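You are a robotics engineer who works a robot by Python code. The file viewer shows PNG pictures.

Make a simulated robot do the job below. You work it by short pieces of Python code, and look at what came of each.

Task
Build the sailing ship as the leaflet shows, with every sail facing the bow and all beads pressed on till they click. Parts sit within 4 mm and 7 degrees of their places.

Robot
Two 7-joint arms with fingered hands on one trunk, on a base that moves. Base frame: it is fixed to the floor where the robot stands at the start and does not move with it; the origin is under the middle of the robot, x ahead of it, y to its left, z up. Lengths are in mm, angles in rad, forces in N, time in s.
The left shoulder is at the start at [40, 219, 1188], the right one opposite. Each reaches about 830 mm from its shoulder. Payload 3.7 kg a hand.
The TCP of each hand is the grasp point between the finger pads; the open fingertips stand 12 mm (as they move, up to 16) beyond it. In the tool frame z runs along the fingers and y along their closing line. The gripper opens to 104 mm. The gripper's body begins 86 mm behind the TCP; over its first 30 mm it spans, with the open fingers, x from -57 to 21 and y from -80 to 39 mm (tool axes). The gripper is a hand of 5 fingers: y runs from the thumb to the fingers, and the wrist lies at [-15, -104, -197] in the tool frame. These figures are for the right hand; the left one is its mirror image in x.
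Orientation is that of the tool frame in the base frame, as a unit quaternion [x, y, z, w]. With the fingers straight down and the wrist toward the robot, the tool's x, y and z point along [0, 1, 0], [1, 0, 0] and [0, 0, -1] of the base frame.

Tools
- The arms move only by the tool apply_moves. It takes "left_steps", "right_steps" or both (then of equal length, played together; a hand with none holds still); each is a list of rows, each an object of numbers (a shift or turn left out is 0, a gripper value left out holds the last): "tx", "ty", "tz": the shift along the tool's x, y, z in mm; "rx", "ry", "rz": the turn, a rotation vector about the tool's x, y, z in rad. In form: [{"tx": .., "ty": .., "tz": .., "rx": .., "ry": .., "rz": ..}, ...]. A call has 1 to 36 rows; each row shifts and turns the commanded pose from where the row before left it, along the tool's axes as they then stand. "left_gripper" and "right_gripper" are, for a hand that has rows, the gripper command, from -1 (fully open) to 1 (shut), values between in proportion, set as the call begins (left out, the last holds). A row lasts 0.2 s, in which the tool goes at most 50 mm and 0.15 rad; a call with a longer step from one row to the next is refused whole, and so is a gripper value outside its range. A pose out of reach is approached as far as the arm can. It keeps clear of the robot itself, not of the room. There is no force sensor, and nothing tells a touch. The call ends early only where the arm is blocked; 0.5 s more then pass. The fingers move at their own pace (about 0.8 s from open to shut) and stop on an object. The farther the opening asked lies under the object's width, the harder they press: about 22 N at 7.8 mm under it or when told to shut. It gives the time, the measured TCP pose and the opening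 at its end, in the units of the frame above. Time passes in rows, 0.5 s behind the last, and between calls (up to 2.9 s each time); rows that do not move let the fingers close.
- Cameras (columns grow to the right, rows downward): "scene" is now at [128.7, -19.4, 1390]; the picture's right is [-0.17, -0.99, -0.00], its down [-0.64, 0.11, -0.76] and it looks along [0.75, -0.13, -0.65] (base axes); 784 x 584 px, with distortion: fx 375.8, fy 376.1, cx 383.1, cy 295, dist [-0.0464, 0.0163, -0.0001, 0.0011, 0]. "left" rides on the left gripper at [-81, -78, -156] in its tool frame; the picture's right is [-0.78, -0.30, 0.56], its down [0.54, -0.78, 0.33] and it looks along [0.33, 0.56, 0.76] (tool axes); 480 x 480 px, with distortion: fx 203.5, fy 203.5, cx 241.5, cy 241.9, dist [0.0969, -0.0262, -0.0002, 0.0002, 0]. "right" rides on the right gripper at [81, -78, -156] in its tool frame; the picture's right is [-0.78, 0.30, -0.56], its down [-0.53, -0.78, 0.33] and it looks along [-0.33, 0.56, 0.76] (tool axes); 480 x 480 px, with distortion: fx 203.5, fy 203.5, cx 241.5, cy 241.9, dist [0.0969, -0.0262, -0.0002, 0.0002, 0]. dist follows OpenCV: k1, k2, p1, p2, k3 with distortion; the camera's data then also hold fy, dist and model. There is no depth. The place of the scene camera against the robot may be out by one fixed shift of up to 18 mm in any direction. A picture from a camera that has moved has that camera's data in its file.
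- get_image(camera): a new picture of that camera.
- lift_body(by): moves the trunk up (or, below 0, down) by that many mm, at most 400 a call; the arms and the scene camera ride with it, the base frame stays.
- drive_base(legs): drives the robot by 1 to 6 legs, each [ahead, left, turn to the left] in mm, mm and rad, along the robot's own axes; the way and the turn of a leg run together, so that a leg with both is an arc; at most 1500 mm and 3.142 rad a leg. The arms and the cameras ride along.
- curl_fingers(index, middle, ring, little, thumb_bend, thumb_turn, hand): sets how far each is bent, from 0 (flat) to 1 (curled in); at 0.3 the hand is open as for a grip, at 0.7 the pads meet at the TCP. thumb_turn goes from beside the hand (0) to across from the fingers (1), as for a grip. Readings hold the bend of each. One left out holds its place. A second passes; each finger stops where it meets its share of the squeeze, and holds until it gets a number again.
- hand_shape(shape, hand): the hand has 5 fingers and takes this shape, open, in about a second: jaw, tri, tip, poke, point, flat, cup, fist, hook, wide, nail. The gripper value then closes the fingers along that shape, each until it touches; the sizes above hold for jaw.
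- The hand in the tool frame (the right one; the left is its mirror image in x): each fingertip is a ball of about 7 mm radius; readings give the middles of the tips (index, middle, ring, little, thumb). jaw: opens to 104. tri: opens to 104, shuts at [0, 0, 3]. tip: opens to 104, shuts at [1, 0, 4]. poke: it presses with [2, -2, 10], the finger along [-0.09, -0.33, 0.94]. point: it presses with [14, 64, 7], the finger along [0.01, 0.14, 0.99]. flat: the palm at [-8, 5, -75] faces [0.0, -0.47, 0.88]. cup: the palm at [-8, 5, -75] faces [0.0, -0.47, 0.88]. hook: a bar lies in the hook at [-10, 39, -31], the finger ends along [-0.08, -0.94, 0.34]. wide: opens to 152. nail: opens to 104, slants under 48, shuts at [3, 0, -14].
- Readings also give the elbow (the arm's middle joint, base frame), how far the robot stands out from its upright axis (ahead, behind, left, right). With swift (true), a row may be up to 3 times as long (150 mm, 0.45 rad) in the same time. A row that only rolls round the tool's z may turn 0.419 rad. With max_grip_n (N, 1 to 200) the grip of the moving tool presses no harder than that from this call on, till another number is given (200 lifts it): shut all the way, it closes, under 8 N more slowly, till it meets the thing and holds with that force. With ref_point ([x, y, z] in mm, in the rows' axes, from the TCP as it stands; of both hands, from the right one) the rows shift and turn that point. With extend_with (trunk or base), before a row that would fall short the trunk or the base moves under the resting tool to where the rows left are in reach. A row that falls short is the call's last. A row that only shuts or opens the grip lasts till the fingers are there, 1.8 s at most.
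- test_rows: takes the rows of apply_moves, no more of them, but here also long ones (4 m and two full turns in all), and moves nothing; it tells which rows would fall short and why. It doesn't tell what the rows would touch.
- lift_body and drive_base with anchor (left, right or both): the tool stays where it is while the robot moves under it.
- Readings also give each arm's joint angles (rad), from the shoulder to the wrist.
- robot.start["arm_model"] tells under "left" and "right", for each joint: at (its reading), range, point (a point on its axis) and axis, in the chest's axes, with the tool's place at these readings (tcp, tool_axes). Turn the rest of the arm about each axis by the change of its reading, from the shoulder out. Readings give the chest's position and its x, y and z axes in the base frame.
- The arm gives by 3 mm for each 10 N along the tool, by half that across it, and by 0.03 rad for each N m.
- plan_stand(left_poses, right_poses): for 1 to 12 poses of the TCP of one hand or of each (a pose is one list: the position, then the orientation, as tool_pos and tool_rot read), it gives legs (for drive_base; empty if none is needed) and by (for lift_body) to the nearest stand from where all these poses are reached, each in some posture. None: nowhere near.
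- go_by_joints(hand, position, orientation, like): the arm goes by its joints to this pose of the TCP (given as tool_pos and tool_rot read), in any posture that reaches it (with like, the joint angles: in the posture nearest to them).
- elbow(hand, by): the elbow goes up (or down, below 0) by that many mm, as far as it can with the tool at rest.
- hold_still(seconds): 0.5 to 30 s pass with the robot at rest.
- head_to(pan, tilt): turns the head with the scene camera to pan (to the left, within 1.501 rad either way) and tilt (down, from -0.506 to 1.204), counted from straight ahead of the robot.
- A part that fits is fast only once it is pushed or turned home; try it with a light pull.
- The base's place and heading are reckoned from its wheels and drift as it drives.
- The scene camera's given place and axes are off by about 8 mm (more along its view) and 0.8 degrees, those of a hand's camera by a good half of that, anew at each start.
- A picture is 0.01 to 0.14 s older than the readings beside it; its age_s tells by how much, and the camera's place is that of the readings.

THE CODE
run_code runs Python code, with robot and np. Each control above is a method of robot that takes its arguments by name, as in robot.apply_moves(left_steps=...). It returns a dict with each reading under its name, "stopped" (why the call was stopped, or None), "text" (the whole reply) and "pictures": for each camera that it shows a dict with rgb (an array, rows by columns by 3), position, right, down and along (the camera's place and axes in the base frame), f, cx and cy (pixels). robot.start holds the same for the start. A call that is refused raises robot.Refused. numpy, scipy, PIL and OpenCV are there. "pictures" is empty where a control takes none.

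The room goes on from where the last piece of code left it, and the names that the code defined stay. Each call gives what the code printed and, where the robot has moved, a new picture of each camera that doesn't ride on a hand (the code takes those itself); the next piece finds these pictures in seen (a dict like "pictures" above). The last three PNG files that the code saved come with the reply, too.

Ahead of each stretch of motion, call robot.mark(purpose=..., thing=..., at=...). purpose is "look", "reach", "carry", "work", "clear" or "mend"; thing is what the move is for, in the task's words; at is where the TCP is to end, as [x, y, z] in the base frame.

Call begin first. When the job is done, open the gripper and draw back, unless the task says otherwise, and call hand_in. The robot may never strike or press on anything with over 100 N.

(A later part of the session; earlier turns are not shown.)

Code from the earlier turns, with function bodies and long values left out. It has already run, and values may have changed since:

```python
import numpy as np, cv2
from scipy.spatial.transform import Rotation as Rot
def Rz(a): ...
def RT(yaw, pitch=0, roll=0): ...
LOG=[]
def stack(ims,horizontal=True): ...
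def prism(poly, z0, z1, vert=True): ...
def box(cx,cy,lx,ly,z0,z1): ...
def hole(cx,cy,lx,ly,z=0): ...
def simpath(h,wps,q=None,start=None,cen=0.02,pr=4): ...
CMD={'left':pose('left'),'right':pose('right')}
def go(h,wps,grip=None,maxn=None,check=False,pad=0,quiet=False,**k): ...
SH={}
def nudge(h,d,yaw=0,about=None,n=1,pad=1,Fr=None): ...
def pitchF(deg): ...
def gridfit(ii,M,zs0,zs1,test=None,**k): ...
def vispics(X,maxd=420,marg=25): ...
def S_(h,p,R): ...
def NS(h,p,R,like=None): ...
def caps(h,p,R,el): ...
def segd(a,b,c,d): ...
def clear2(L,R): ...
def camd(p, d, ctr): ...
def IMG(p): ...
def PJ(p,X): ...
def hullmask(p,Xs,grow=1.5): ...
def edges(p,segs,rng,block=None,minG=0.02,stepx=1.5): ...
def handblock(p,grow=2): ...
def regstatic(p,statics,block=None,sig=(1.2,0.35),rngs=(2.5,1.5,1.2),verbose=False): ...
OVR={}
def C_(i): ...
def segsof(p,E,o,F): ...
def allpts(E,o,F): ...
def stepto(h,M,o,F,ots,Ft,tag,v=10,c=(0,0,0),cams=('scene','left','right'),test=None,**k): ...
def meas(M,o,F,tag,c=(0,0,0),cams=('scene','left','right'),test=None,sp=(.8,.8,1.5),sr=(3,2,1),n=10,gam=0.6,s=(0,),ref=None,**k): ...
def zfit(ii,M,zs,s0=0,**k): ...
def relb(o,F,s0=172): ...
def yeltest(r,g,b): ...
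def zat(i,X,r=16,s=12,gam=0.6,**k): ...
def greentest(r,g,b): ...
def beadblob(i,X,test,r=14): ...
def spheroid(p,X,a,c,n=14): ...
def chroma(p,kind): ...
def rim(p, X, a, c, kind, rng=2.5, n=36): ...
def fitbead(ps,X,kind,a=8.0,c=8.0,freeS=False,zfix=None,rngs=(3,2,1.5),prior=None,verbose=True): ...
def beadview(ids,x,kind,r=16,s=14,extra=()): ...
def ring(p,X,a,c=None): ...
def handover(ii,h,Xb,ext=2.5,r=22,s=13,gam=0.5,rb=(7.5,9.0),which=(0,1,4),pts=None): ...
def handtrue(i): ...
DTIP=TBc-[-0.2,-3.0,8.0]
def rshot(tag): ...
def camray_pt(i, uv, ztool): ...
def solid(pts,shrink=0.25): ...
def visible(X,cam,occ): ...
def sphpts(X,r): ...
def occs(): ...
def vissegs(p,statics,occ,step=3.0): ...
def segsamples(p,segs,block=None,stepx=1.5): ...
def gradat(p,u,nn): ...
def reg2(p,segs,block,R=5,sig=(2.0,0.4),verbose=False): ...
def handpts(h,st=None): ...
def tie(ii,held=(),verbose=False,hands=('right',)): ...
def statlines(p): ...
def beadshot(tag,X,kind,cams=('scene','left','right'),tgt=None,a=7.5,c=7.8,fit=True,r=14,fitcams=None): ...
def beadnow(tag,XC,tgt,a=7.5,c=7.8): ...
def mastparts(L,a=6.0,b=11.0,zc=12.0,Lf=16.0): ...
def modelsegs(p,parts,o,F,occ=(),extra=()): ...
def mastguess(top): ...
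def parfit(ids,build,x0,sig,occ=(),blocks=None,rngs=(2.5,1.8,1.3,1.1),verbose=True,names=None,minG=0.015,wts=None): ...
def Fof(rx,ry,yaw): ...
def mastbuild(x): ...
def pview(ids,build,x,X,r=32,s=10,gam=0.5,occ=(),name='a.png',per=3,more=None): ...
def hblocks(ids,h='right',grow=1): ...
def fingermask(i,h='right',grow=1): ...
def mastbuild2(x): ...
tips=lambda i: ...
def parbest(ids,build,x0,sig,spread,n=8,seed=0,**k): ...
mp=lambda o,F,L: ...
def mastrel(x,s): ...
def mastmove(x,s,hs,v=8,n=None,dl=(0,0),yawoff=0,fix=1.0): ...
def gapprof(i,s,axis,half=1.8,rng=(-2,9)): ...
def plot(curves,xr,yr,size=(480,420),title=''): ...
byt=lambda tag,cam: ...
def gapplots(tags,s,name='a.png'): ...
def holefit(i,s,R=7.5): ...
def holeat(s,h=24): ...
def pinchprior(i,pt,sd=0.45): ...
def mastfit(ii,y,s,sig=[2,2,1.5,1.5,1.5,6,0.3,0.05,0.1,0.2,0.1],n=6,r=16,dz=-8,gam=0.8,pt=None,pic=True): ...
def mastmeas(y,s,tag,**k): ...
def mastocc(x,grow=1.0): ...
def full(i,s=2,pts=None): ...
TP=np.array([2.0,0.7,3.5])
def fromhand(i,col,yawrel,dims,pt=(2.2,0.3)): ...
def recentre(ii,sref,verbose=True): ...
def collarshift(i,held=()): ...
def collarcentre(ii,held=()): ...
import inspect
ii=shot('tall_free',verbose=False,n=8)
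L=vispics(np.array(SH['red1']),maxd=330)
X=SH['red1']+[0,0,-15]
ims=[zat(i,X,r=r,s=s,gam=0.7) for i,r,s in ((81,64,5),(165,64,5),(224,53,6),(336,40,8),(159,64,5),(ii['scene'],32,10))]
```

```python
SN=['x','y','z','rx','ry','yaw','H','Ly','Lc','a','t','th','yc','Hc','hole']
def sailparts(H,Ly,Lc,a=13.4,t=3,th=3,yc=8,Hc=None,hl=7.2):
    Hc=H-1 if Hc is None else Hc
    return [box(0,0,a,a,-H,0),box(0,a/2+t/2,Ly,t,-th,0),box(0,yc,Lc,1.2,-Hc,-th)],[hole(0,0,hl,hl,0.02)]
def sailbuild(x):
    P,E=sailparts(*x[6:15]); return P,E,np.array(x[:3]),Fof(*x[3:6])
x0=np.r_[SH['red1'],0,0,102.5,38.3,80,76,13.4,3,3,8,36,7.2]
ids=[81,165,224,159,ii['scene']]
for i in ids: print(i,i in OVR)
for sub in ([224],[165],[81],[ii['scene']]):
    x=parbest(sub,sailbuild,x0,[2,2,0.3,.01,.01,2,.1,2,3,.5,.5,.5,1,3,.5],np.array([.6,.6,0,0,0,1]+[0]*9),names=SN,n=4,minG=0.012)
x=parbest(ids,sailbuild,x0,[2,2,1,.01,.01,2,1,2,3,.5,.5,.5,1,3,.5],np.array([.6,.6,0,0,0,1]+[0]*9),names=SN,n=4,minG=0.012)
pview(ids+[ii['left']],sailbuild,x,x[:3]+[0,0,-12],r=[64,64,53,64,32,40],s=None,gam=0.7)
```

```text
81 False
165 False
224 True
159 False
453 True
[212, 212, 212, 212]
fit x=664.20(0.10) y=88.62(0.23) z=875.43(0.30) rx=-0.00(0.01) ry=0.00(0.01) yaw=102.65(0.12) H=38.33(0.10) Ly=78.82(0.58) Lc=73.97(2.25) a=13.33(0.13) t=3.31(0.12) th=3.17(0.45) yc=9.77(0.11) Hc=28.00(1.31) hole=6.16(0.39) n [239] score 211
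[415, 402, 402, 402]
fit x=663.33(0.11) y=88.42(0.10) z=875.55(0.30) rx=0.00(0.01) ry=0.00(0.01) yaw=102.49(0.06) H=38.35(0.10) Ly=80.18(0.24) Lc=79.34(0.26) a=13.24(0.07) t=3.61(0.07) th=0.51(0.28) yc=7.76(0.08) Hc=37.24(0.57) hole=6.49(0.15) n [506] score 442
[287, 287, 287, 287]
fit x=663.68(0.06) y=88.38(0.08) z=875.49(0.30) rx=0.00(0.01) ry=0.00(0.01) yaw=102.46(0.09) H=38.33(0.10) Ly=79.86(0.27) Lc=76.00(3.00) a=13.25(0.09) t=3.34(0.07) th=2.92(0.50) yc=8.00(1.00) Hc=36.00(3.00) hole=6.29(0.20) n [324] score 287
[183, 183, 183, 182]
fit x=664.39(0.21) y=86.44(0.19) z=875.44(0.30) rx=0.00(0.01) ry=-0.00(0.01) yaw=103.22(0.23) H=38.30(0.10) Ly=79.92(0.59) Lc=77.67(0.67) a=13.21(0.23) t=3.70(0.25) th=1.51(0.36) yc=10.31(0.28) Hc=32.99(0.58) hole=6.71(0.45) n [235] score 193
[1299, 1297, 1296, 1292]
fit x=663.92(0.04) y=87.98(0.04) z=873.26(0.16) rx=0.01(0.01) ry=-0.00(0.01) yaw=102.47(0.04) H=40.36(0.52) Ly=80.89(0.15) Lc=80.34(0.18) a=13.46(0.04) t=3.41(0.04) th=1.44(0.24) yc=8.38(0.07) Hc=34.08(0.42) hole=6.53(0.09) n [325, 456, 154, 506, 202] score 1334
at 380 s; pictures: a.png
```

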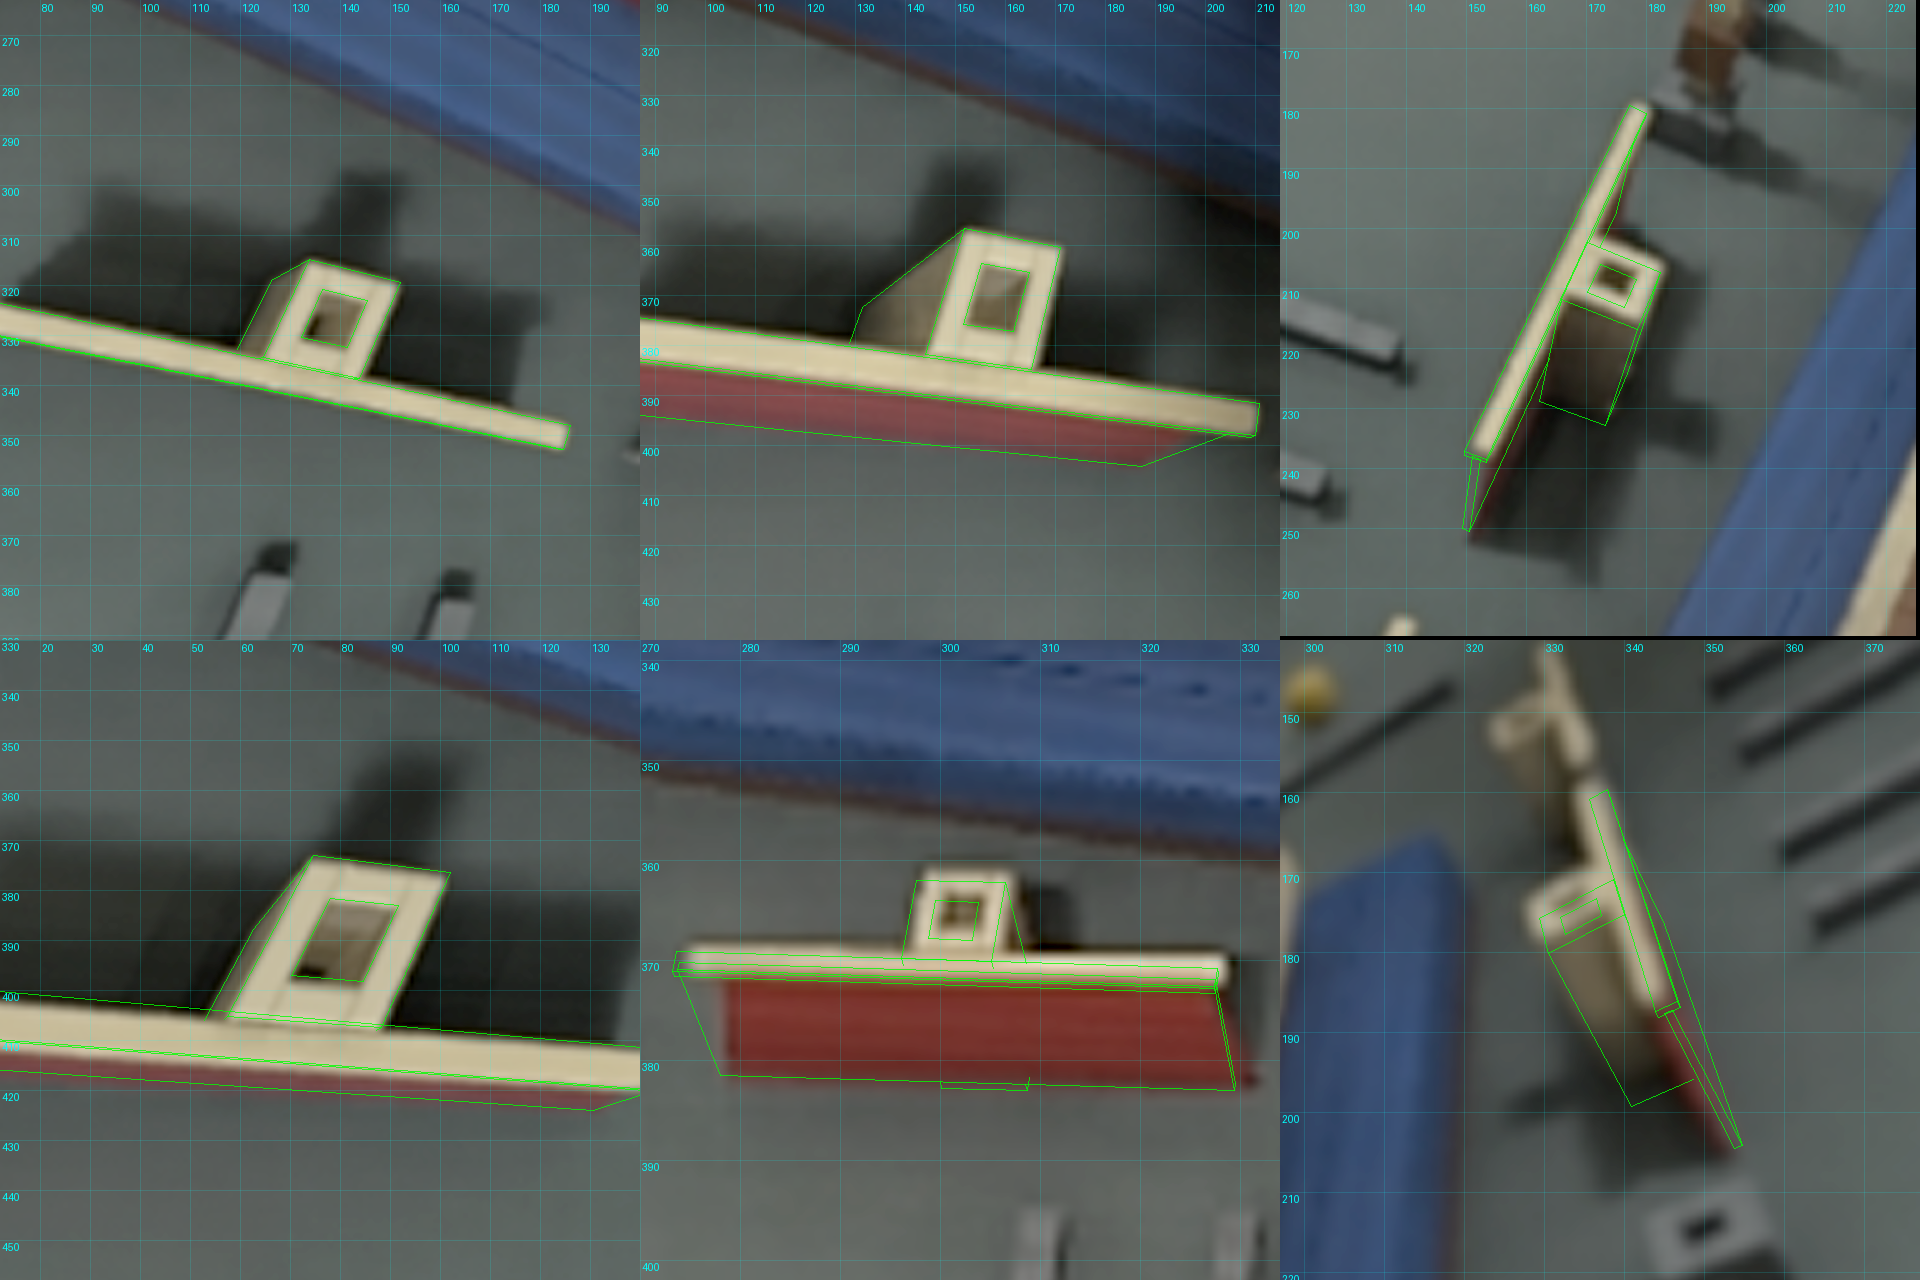

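```python
B=box(0,0,2,2,0,1); print(type(B),len(B),B[0]); print(hole(0,0,2,2,0)[0])
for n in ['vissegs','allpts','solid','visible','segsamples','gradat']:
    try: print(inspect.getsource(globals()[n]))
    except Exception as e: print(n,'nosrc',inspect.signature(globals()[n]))
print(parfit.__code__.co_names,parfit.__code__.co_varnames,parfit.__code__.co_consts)
```

```text
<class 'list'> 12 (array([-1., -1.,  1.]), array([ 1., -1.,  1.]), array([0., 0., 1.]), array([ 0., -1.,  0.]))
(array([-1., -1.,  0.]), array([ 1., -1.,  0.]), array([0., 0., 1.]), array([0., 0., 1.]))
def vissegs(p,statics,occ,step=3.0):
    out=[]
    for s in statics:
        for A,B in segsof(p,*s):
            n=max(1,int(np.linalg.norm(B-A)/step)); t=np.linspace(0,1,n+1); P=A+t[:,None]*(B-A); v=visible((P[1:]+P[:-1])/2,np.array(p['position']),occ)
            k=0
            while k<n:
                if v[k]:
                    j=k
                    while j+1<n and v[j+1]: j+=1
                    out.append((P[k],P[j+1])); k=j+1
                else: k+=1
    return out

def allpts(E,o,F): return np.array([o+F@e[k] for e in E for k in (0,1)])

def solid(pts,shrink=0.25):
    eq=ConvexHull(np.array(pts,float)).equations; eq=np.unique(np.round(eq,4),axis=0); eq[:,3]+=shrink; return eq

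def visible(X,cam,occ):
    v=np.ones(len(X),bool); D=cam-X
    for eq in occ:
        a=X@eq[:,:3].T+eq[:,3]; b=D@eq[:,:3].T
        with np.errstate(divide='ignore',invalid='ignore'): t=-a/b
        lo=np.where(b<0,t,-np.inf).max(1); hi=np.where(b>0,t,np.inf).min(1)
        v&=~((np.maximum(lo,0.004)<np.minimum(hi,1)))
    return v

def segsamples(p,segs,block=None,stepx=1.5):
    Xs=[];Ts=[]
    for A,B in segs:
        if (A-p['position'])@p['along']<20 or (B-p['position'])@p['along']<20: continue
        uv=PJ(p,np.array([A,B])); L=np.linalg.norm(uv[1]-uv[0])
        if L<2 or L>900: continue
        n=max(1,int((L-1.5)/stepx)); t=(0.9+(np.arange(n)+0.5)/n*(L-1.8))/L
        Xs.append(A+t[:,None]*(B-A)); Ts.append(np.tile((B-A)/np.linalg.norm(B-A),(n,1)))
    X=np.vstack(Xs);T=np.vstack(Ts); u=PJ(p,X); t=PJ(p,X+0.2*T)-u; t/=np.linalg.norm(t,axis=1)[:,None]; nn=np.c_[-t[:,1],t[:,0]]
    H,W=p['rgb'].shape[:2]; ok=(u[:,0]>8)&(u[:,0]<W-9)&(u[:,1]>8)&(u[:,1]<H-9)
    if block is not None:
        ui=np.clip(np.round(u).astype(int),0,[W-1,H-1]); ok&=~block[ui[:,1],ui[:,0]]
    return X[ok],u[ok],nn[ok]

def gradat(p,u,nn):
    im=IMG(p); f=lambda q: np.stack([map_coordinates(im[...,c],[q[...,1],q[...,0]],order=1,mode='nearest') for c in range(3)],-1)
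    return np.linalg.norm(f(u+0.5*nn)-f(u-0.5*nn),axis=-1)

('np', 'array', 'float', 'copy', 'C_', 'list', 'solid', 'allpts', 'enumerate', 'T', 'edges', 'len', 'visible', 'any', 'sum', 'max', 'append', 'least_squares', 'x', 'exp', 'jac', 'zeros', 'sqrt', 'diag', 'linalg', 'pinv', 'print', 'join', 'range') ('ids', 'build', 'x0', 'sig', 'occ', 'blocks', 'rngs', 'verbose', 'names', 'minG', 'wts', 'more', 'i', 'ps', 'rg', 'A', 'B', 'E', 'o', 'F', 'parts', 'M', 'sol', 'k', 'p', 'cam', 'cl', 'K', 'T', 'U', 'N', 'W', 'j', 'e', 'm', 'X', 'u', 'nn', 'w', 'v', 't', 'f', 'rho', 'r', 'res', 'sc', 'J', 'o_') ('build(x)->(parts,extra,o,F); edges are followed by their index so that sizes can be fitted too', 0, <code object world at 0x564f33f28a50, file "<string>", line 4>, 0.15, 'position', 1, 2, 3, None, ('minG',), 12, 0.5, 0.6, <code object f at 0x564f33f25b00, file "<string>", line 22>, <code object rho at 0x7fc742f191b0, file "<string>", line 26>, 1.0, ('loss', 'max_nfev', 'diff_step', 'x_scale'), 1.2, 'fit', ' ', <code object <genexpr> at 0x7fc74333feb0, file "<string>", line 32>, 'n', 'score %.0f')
at 380 s; pictures: none, as the robot has not moved
```

```python
MXZ=np.array([[1,0,0],[0,0,-1],[0,1,0.]])   # prism (x,y,z)->(x,-z,y)
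def cloth(Lt,Lb,zt,zb,yc,tc=1.2):
    E=prism(np.array([[-Lb/2,zb],[Lb/2,zb],[Lt/2,zt],[-Lt/2,zt]]),-yc-tc/2,-yc+tc/2)
    return [tuple(MXZ@v for v in e) for e in E]
SN=['x','y','z','rx','ry','yaw','H','Ly','Lt','Lb','a','t','th','yc','Hc','hole','ty']
def sailparts(H,Ly,Lt,Lb,a,t,th,yc,Hc,hl,ty):
    return [box(0,0,a,a,-H,0),box(0,ty,Ly,t,-th,0),cloth(Lt,Lb,-th,-Hc,yc)],[hole(0,0,hl,hl,0.02)]
def sailbuild(x):
    P,E=sailparts(*x[6:17]); return P,E,np.array(x[:3]),Fof(*x[3:6])
print(cloth(70,80,-3,-35,8)[:3])
x0=np.r_[663.7,88.3,875.4,0,0,102.5,38.3,80,70,82,13.3,3.3,3,8.3,35,6.5,8.3]
for sub in ([224],[165],[159],[ii['scene']],[ii['left']]):
    x=parbest(sub,sailbuild,x0,[2,2,0.3,.01,.01,2,.1,2,3,3,.5,.5,.2,.5,3,.5,.3],np.array([.6,.6,0,0,0,1]+[0]*11),names=SN,n=4,minG=0.012)
    globals()['xs_%d'%sub[0]]=x
ims=[pview([i],sailbuild,globals()['xs_%d'%i],x0[:3]+[0,0,-12],r=r,s=None,gam=0.7,name=None) for i,r in ((224,53),(165,80),(159,80),(ii['scene'],32),(ii['left'],40))]
stack([stack(ims[:3]),stack(ims[3:])],horizontal=False).save('a.png')
```

```text
[(array([-40. ,   7.4, -35. ]), array([ 40. ,   7.4, -35. ]), array([ 0., -1.,  0.]), array([ 0.,  0., -1.])), (array([-40. ,   8.6, -35. ]), array([ 40. ,   8.6, -35. ]), array([0., 1., 0.]), array([ 0.,  0., -1.])), (array([-40. ,   8.6, -35. ]), array([-40. ,   7.4, -35. ]), array([ 0.,  0., -1.]), array([-0.98801203,  0.        ,  0.15437688]))]
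[217, 217, 217, 216]
fit x=663.62(0.12) y=88.65(0.21) z=875.35(0.30) rx=-0.00(0.01) ry=0.00(0.01) yaw=102.62(0.12) H=38.27(0.10) Ly=79.07(0.64) Lt=71.60(2.65) Lb=82.56(2.96) a=14.22(0.17) t=3.42(0.12) th=2.99(0.20) yc=9.21(0.13) Hc=28.09(1.27) hole=5.76(0.36) ty=7.72(0.12) n [235] score 218
[354, 354, 348, 346]
fit x=663.30(0.12) y=88.38(0.10) z=875.49(0.30) rx=0.00(0.01) ry=-0.00(0.01) yaw=102.47(0.07) H=38.35(0.10) Ly=80.07(0.25) Lt=71.30(0.64) Lb=84.02(0.34) a=13.32(0.11) t=3.33(0.07) th=2.36(0.19) yc=7.37(0.11) Hc=39.39(0.64) hole=6.50(0.14) ty=8.22(0.07) n [433] score 368
[458, 458, 457, 457]
fit x=663.34(0.07) y=88.08(0.04) z=875.42(0.30) rx=0.00(0.01) ry=0.00(0.01) yaw=102.49(0.07) H=38.33(0.10) Ly=79.28(0.27) Lt=70.47(2.45) Lb=80.89(1.60) a=13.42(0.07) t=3.24(0.05) th=2.55(0.19) yc=7.96(0.22) Hc=34.43(2.35) hole=6.47(0.10) ty=8.19(0.05) n [515] score 463
[158, 157, 157, 156]
fit x=664.53(0.25) y=85.94(0.22) z=875.40(0.30) rx=-0.00(0.01) ry=-0.00(0.01) yaw=103.38(0.25) H=38.30(0.10) Ly=80.00(2.00) Lt=70.23(0.74) Lb=83.83(0.84) a=13.23(0.37) t=3.14(0.26) th=2.70(0.19) yc=8.51(0.29) Hc=36.39(0.57) hole=6.31(0.46) ty=8.16(0.21) n [200] score 159
[70, 70, 69, 69]
fit x=665.81(0.26) y=84.74(0.59) z=875.46(0.29) rx=-0.00(0.01) ry=-0.00(0.01) yaw=102.76(0.31) H=38.27(0.10) Ly=79.93(1.11) Lt=69.69(2.97) Lb=82.14(2.96) a=12.71(0.37) t=4.39(0.22) th=2.98(0.19) yc=6.99(0.28) Hc=30.19(2.94) hole=6.26(0.48) ty=8.15(0.20) n [88] score 61
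at 380 s; pictures: a.png
```

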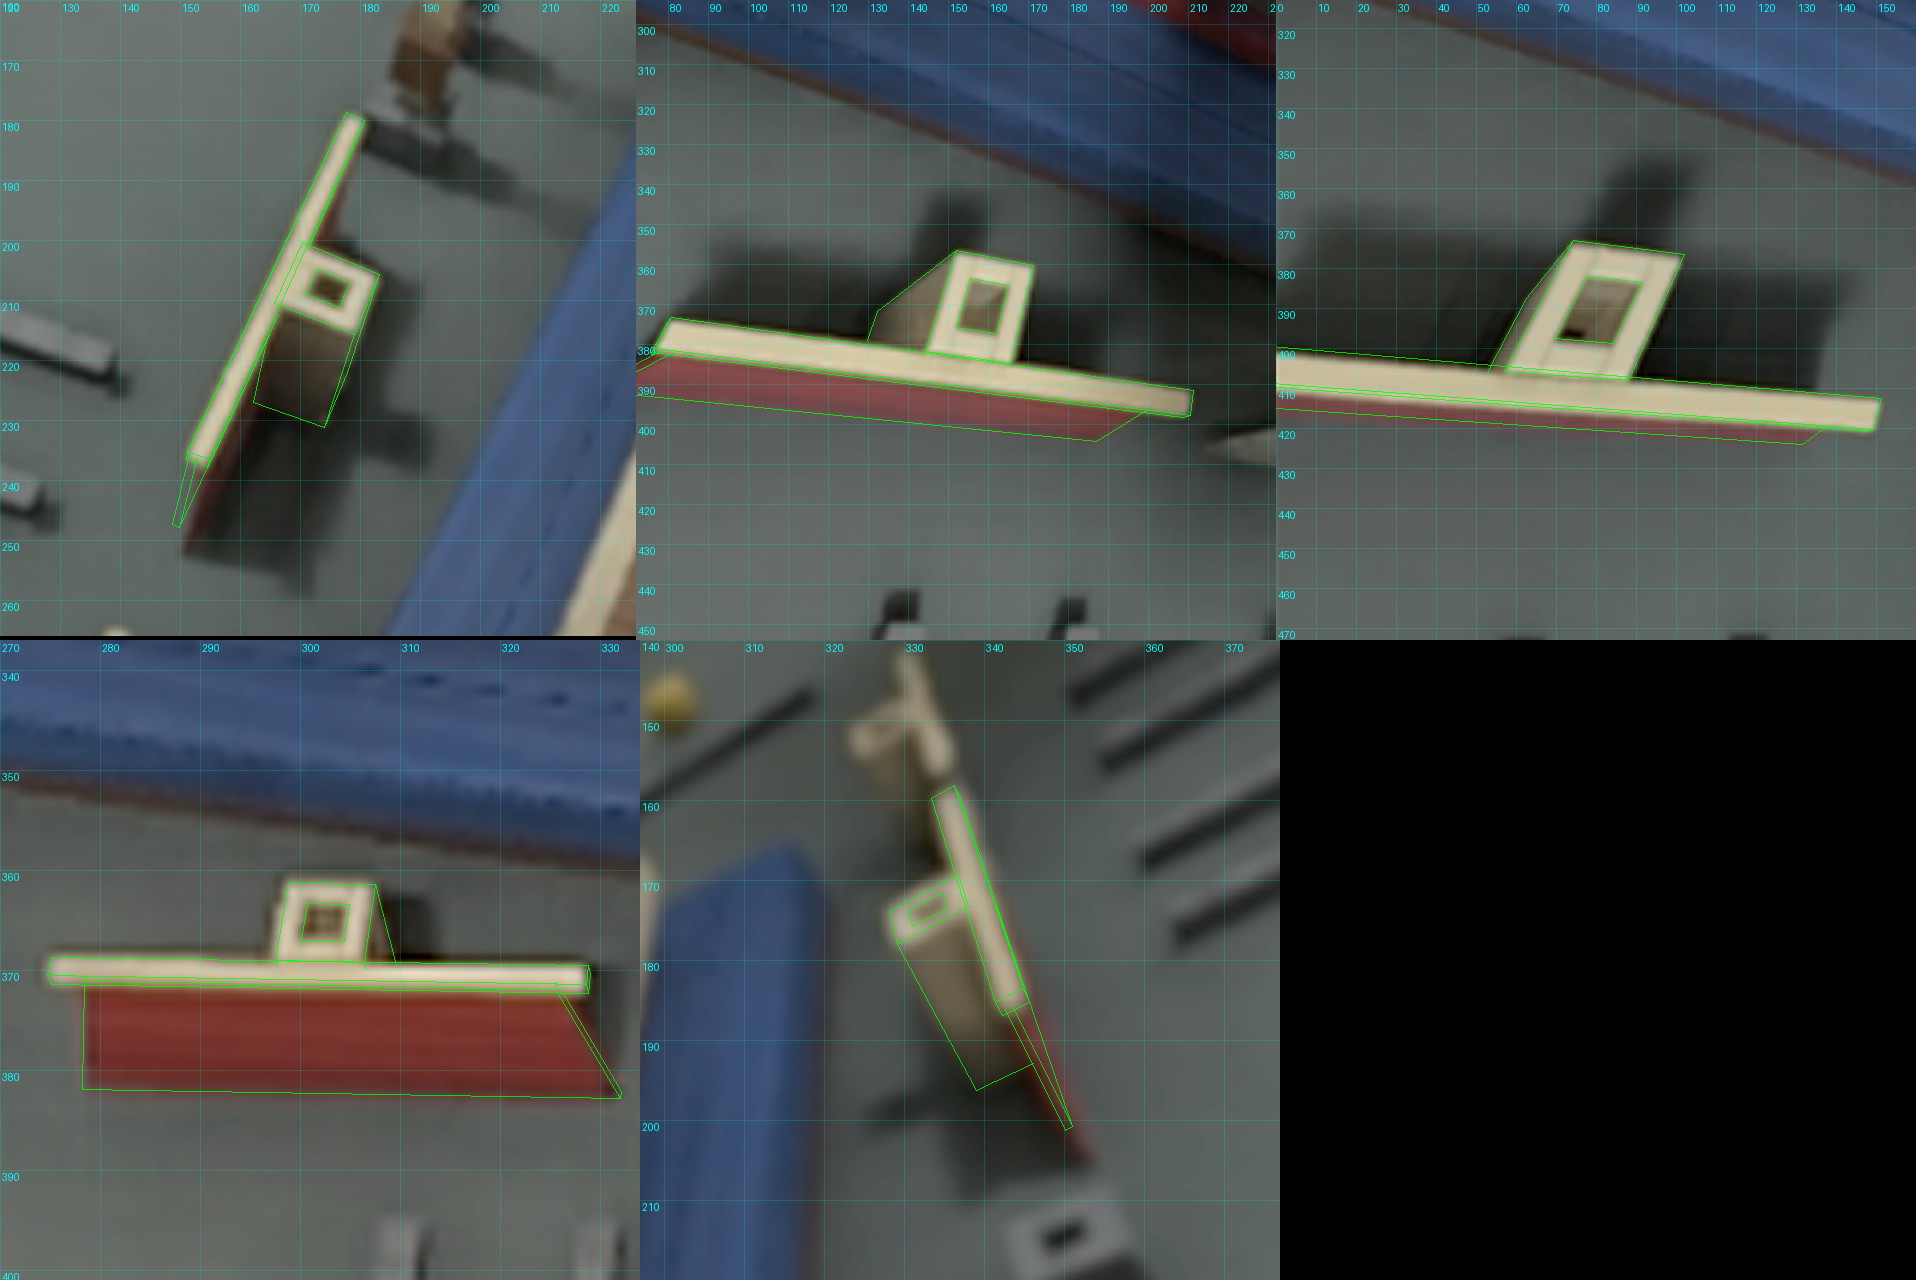

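```python
SD={'red':[39,80,71,84,13.25,3.25,2.7,7.9,38,6.5,8.2],'white':[31,64,57,67,13.25,3.25,2.7,7.9,30,6.5,8.2],'orange':[23,48,42.5,50.5,13.25,3.25,2.7,7.9,22,6.5,8.2]}
ims=[]
for nm,kind,i,r in (('white1','white',252,64),('white1','white',ii['scene'],32),('white1','white',224,40),('orange1','orange',ii['scene'],32),('orange1','orange',212,40),('white2','white',15,53)):
    x0=np.r_[SH[nm],0,0,102.5,SD[kind]]
    x=parbest([i],sailbuild,x0,[3,3,0.3,.01,.01,2,.1,2,3,3,.1,.1,.1,.3,2,.1,.1],np.array([1,1,0,0,0,1]+[0]*11),names=SN,n=6,minG=0.012)
    ims.append(pview([i],sailbuild,x,x0[:3]+[0,0,-12],r=r,s=None,gam=0.7,name=None))
stack([stack(ims[:3]),stack(ims[3:])],horizontal=False).save('a.png'); print(DTIP,TP)
```

```text
[275, 223, 222, 222, 212, 185]
fit x=682.47(0.05) y=-9.52(0.07) z=868.42(0.29) rx=0.00(0.01) ry=0.00(0.01) yaw=102.38(0.11) H=31.02(0.10) Ly=61.30(0.52) Lt=56.62(2.94) Lb=65.07(0.50) a=13.29(0.07) t=3.25(0.09) th=2.70(0.10) yc=7.66(0.08) Hc=30.25(1.98) hole=6.45(0.09) ty=8.19(0.07) n [304] score 275
[131, 131, 131, 131, 131, 131]
fit x=686.72(0.22) y=-10.92(0.14) z=868.39(0.30) rx=-0.00(0.01) ry=-0.00(0.01) yaw=102.46(0.28) H=31.00(0.10) Ly=64.00(2.00) Lt=55.75(0.77) Lb=69.23(1.00) a=13.24(0.10) t=3.10(0.10) th=2.53(0.10) yc=8.07(0.22) Hc=30.38(0.52) hole=6.50(0.10) ty=8.09(0.10) n [167] score 134
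[276, 276, 275, 256, 254, 111]
fit x=685.43(0.09) y=-8.99(0.09) z=868.38(0.30) rx=-0.00(0.01) ry=0.00(0.01) yaw=102.45(0.11) H=31.01(0.10) Ly=63.98(0.36) Lt=56.58(3.00) Lb=65.73(3.00) a=13.37(0.09) t=3.12(0.07) th=2.68(0.10) yc=9.18(0.10) Hc=23.76(0.94) hole=6.42(0.09) ty=7.92(0.08) n [310] score 277
[102, 95, 95, 94, 93, 83]
fit x=538.60(0.14) y=46.20(0.16) z=860.10(0.30) rx=0.00(0.01) ry=-0.00(0.01) yaw=102.69(0.34) H=23.00(0.10) Ly=47.75(0.58) Lt=43.62(2.53) Lb=54.39(1.94) a=13.11(0.09) t=3.11(0.09) th=2.61(0.10) yc=7.68(0.26) Hc=20.23(1.06) hole=6.49(0.10) ty=8.22(0.09) n [133] score 105
[28, 27, 27, 27, 25, 23]
fit x=537.04(0.17) y=49.11(0.62) z=860.20(0.30) rx=0.00(0.01) ry=-0.00(0.01) yaw=101.14(0.66) H=23.02(0.10) Ly=46.90(1.72) Lt=40.13(2.53) Lb=48.07(2.49) a=13.31(0.10) t=3.22(0.10) th=2.68(0.10) yc=7.37(0.20) Hc=23.98(1.16) hole=6.50(0.10) ty=8.29(0.10) n [51] score 30
[195, 192, 186, 181, 180, 180]
fit x=691.28(0.41) y=-394.82(0.08) z=868.74(0.29) rx=0.00(0.01) ry=0.00(0.01) yaw=102.40(0.25) H=31.05(0.10) Ly=63.69(0.48) Lt=55.68(0.39) Lb=67.99(0.58) a=13.44(0.09) t=3.15(0.10) th=2.76(0.09) yc=7.40(0.21) Hc=33.13(0.27) hole=6.51(0.10) ty=8.34(0.09) n [242] score 202
[1.29830809 1.27814737 0.        ] [2.  0.7 3.5]
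at 380 s; pictures: a.png
```

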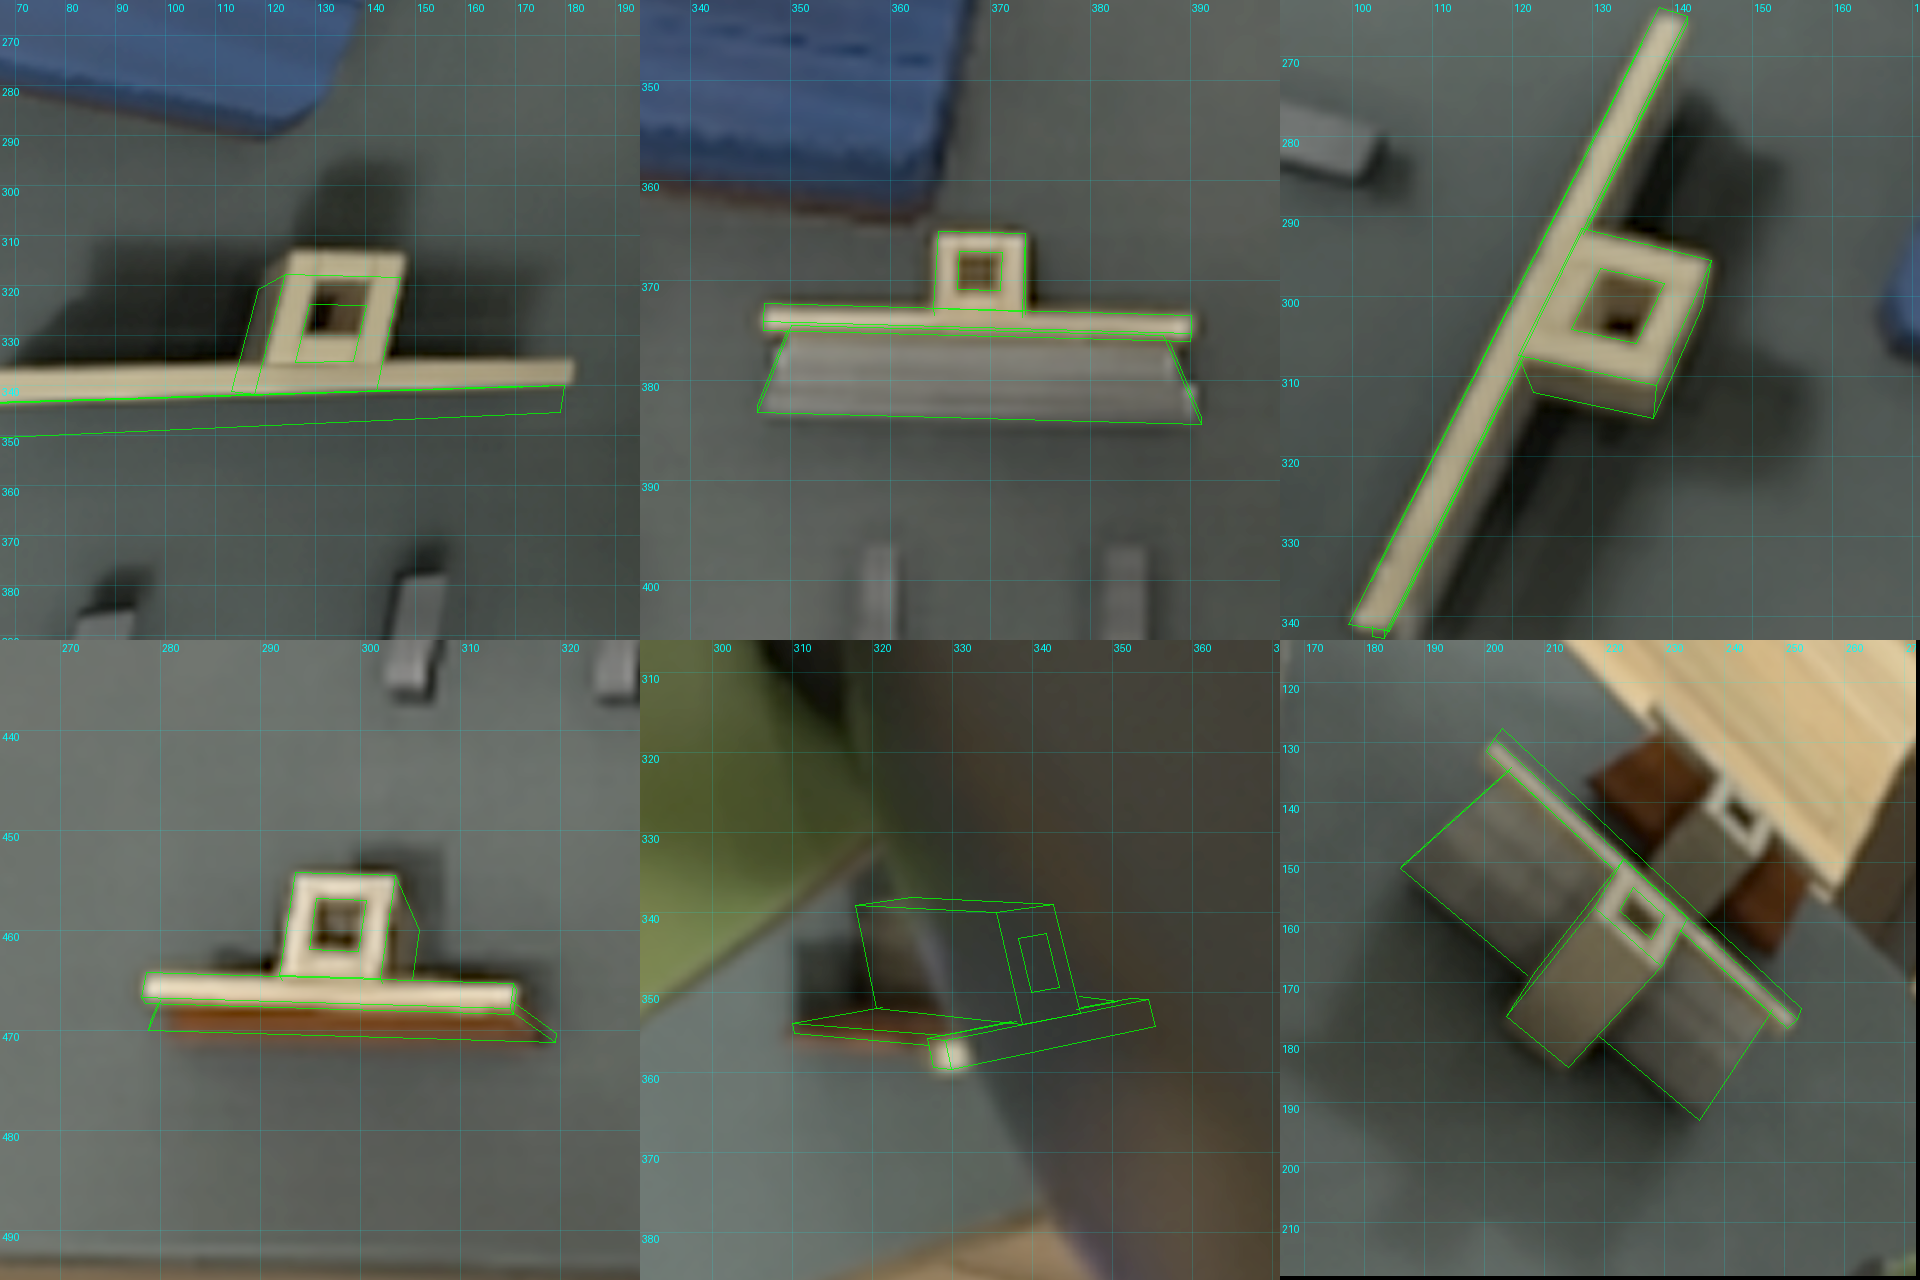

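```python
SD={'red':[39,80,72,84,13.25,3.25,2.8,7.6,39,6.5,8.2],'white':[31,64,56,68,13.25,3.25,2.8,7.6,31,6.5,8.2],'orange':[23,48,40,52,13.25,3.25,2.8,7.6,23,6.5,8.2]}
TPs=np.array([1.6,0.6,3.5]); PS=np.array([0,-2.0,-7.0])
def sailgrip(x):
    R=RT(x[5]); return np.array(x[:3])+Rz(x[5])@PS-R@TPs,R
xr1=np.r_[663.6,88.3,875.7,0,0,102.5,SD['red']]
pg,Rg=sailgrip(xr1); print(pg)
robot.mark(purpose='reach',thing='red sail',at=pg.tolist())
c,Q=CMD['right']
wps=[(c+[2,0,48],RT(0)),(np.array([690,105,1015.]),RT(45)),(pg+[2,2,75],RT(97)),(pg+[2,2,32],Rg)]
go('right',wps,check=True,pad=1)
i=rshot('r1_hover')
x=parbest([i],sailbuild,xr1,[4,4,0.3,.01,.01,3]+[.01]*11,np.array([2,2,0,0,0,1]+[0]*11),names=SN[:6]+['']*11,n=12,minG=0.012,blocks=hblocks([i],grow=0))
ph_,Rh=handtrue(i); print('handtrue-cmd',ph_-CMD['right'][0],'rot',Rot.from_matrix(Rh@CMD['right'][1].T).as_rotvec(degrees=True))
stack([pview([i],sailbuild,x,x[:3]+[0,0,-12],r=64,s=7,gam=0.7,name=None),full(i,2)]).save('a.png')
```

```text
[667.24452939  88.49340501 872.2       ]
right t 384.1 at [666.8  90.4 903.4] yaw 102.6 meas-cmd [-2.4 -0.1 -0.8] deg [ 0.24 -0.09  0.13] w 28.4 q [ 1.52  0.65 -1.82  1.91  1.36 -0.67  0.11]
[194, 194, 194, 194, 194, 118, 118, 117, 116, 116, 116, 89]
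fit x=661.50(0.10) y=87.55(0.15) z=875.46(0.28) rx=-0.00(0.01) ry=-0.00(0.01) yaw=102.74(0.13) =39.00(0.01) =80.00(0.01) =72.00(0.01) =84.00(0.01) =13.25(0.01) =3.25(0.01) =2.80(0.01) =7.60(0.01) =39.00(0.01) =6.50(0.01) =8.20(0.01) n [228] score 195
handtrue-cmd [-2.83750983  0.23198889 -2.6665523 ] rot [ 0.18358451 -0.09924732  0.11373497]
at 384 s; pictures: scene, a.png
```

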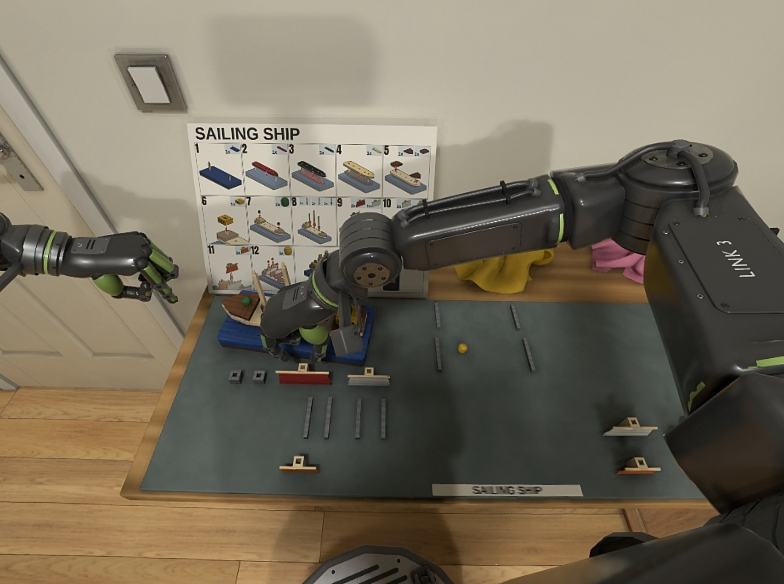

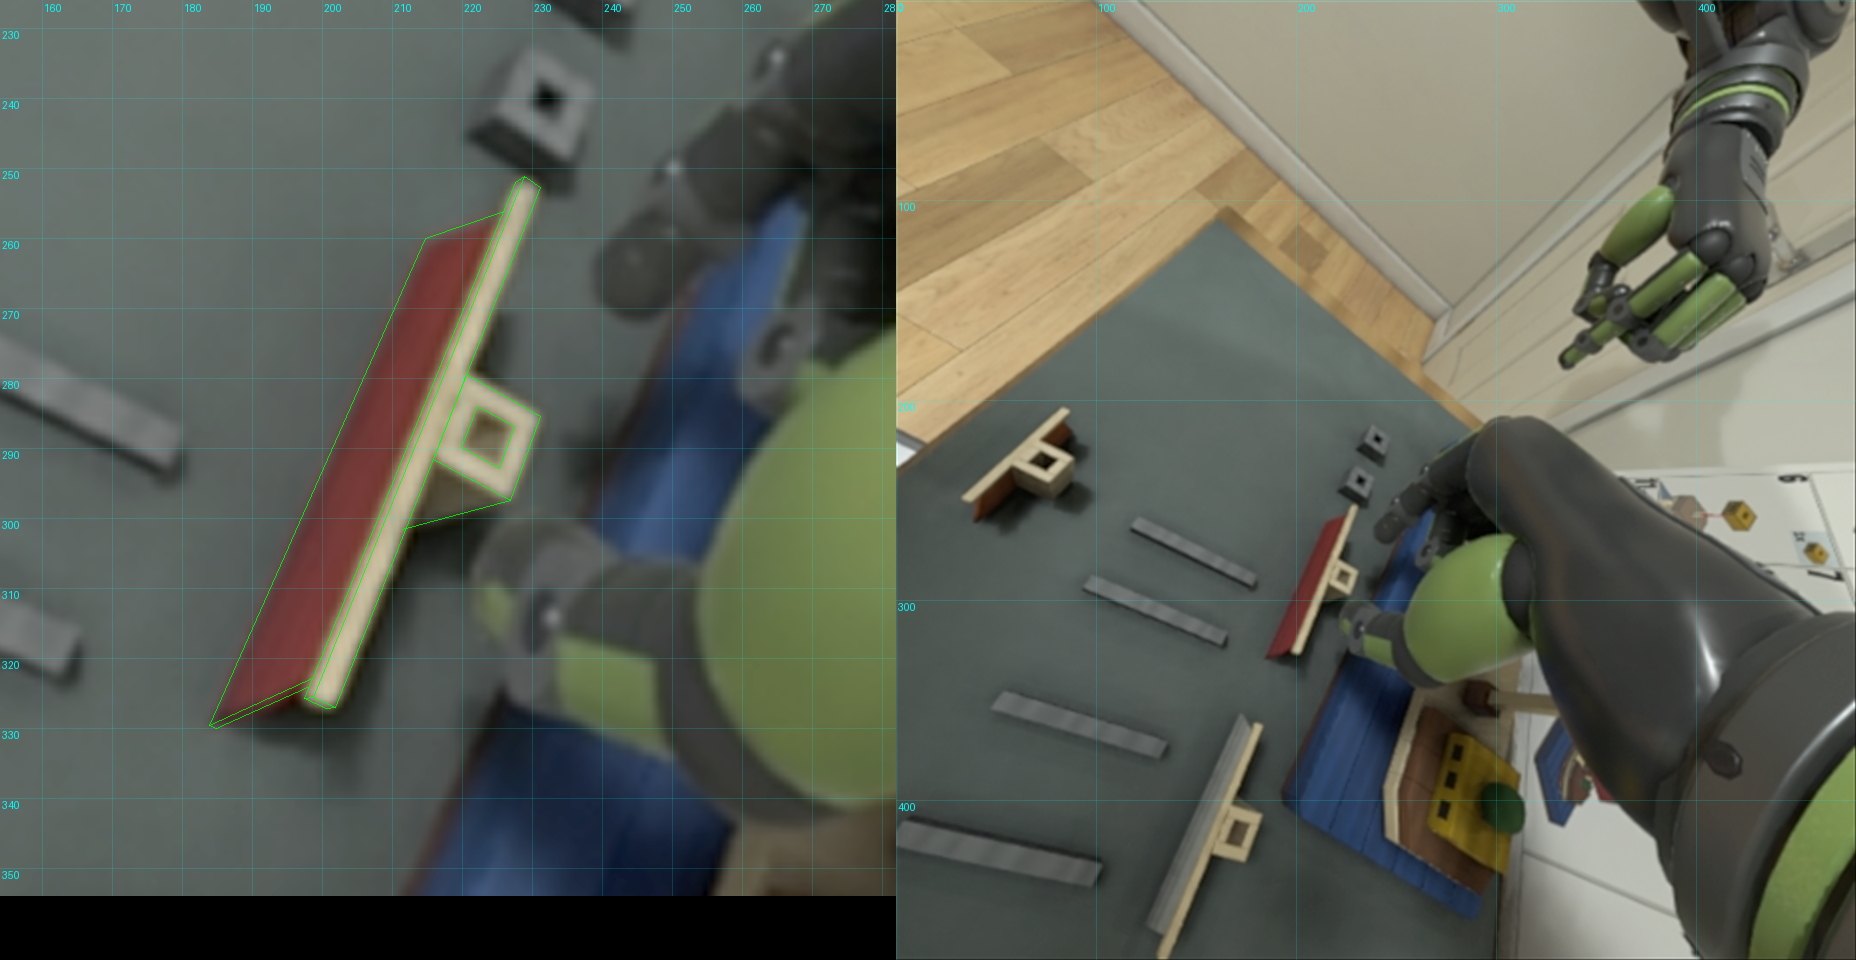

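```python
SNp=SN[:6]
def sfit(ids,x0,sig,spread=(1,1,0,0,0,1),n=6,occ=(),verbose=True,more=None,rngs=(2.5,1.8,1.3,1.1),minG=0.012,blocks=None):
    dims=list(x0[6:]); b=lambda x: sailbuild(np.r_[x[:6],dims])
    x=parbest(ids,b,np.array(x0[:6]),sig,np.array(spread,float),names=SNp,n=n,minG=minG,blocks=hblocks(ids,grow=0) if blocks is None else blocks,occ=occ,verbose=verbose,more=more,rngs=rngs)
    return np.r_[x,dims]
def inh(i,x):
    ph_,Rh=handtrue(i); F=Fof(*x[3:6]); o=Rh.T@(x[:3]-ph_); M=Rh.T@F@np.linalg.inv(RT(0).T)
    print('in hand: top',np.round(o,2),'pinch pt',np.round(o+Rh.T@F@PS,2),'rot (tool axes)',np.round(Rot.from_matrix(M).as_rotvec(degrees=True),2)); return o,Rh.T@F
x1=sfit([i],x,[4,4,4,.01,.01,3]); inh(i,x1); inh(i,x)
o0=OVR[i]; tie({'right':i},[allpts(sum(sailbuild(x)[0],[]),x[:3],Fof(*x[3:6]))],verbose=True)
ph_,Rh=handtrue(i); print('handtrue-cmd',ph_-CMD['right'][0],'rot',Rot.from_matrix(Rh@CMD['right'][1].T).as_rotvec(degrees=True))
x2=sfit([i],xr1,[4,4,0.3,.01,.01,3],n=10,spread=(2,2,0,0,0,1)); inh(i,x2)
x3=sfit([i],x2,[4,4,4,.01,.01,3]); inh(i,x3)
```

```text
[193, 193, 193, 193, 193, 193]
fit x=661.74(0.23) y=87.88(0.31) z=874.68(0.72) rx=-0.00(0.01) ry=-0.01(0.01) yaw=102.75(0.14) n [224] score 193
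in hand: top [ 5.24 -1.83 26.83] pinch pt [ 3.25 -1.84 33.84] rot (tool axes) [ 0.16  0.13 -0.13]
in hand: top [ 5.54 -2.1  26.05] pinch pt [ 3.56 -2.12 33.06] rot (tool axes) [ 0.16  0.13 -0.12]
reg2 right shift [-1. -1.] n 315 d [ 1.82 -0.21 -1.65 -0.38 -0.33  0.42] med 0.27
handtrue-cmd [ 0.51657044 -0.49631087 -3.46347672] rot [-0.14526017 -0.56213417  0.45974592]
[182, 182, 159, 159, 114, 107, 97, 91, 76, 73]
fit x=664.91(0.11) y=86.36(0.14) z=875.31(0.28) rx=0.00(0.01) ry=-0.00(0.01) yaw=103.35(0.15) n [223] score 182
in hand: top [ 5.77 -2.34 25.38] pinch pt [ 3.83 -2.29 32.4 ] rot (tool axes) [-0.27  0.51 -0.39]
[183, 183, 183, 182, 182, 182]
fit x=665.50(0.26) y=87.04(0.33) z=873.53(0.78) rx=0.00(0.01) ry=-0.01(0.01) yaw=103.32(0.15) n [218] score 182
in hand: top [ 5.06 -1.8  27.17] pinch pt [ 3.13 -1.76 34.18] rot (tool axes) [-0.27  0.51 -0.36]
at 384 s; pictures: none, as the robot has not moved
```

```python
OVR[i]=o0
c,Q=CMD['right']; d=Q@np.array([1.7,-2.4,30.0])
go('right',[(c+np.r_[d[:2],-10],Q),(c+d,Q)],pad=1,blend=6)
i=rshot('r1_down')
x=sfit([i],x1,[4,4,3,.01,.01,3],n=8,spread=(1.5,1.5,0,0,0,1)); inh(i,x)
stack([pview([i],sailbuild,x,x[:3]+[0,0,-12],r=64,s=7,gam=0.7,name=None),zat(i,x[:3],r=32,s=14,gam=0.6)]).save('a.png')
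```

```text
right t 385.2 at [665.2  88.2 872.5] yaw 102.5 meas-cmd [-2.9  0.4 -1.7] deg [ 0.24 -0.09  0.02] w 28.4 q [ 1.46  0.65 -1.84  1.89  1.29 -0.63  0.12]
[167, 167, 167, 167, 166, 166, 120, 117]
fit x=662.15(0.21) y=87.59(0.29) z=876.86(0.55) rx=-0.00(0.01) ry=-0.01(0.01) yaw=102.71(0.15) n [216] score 167
in hand: top [ 3.59  1.84 -3.33] pinch pt [1.62 1.81 3.68] rot (tool axes) [ 0.21  0.22 -0.12]
at 385 s; pictures: scene, a.png
```

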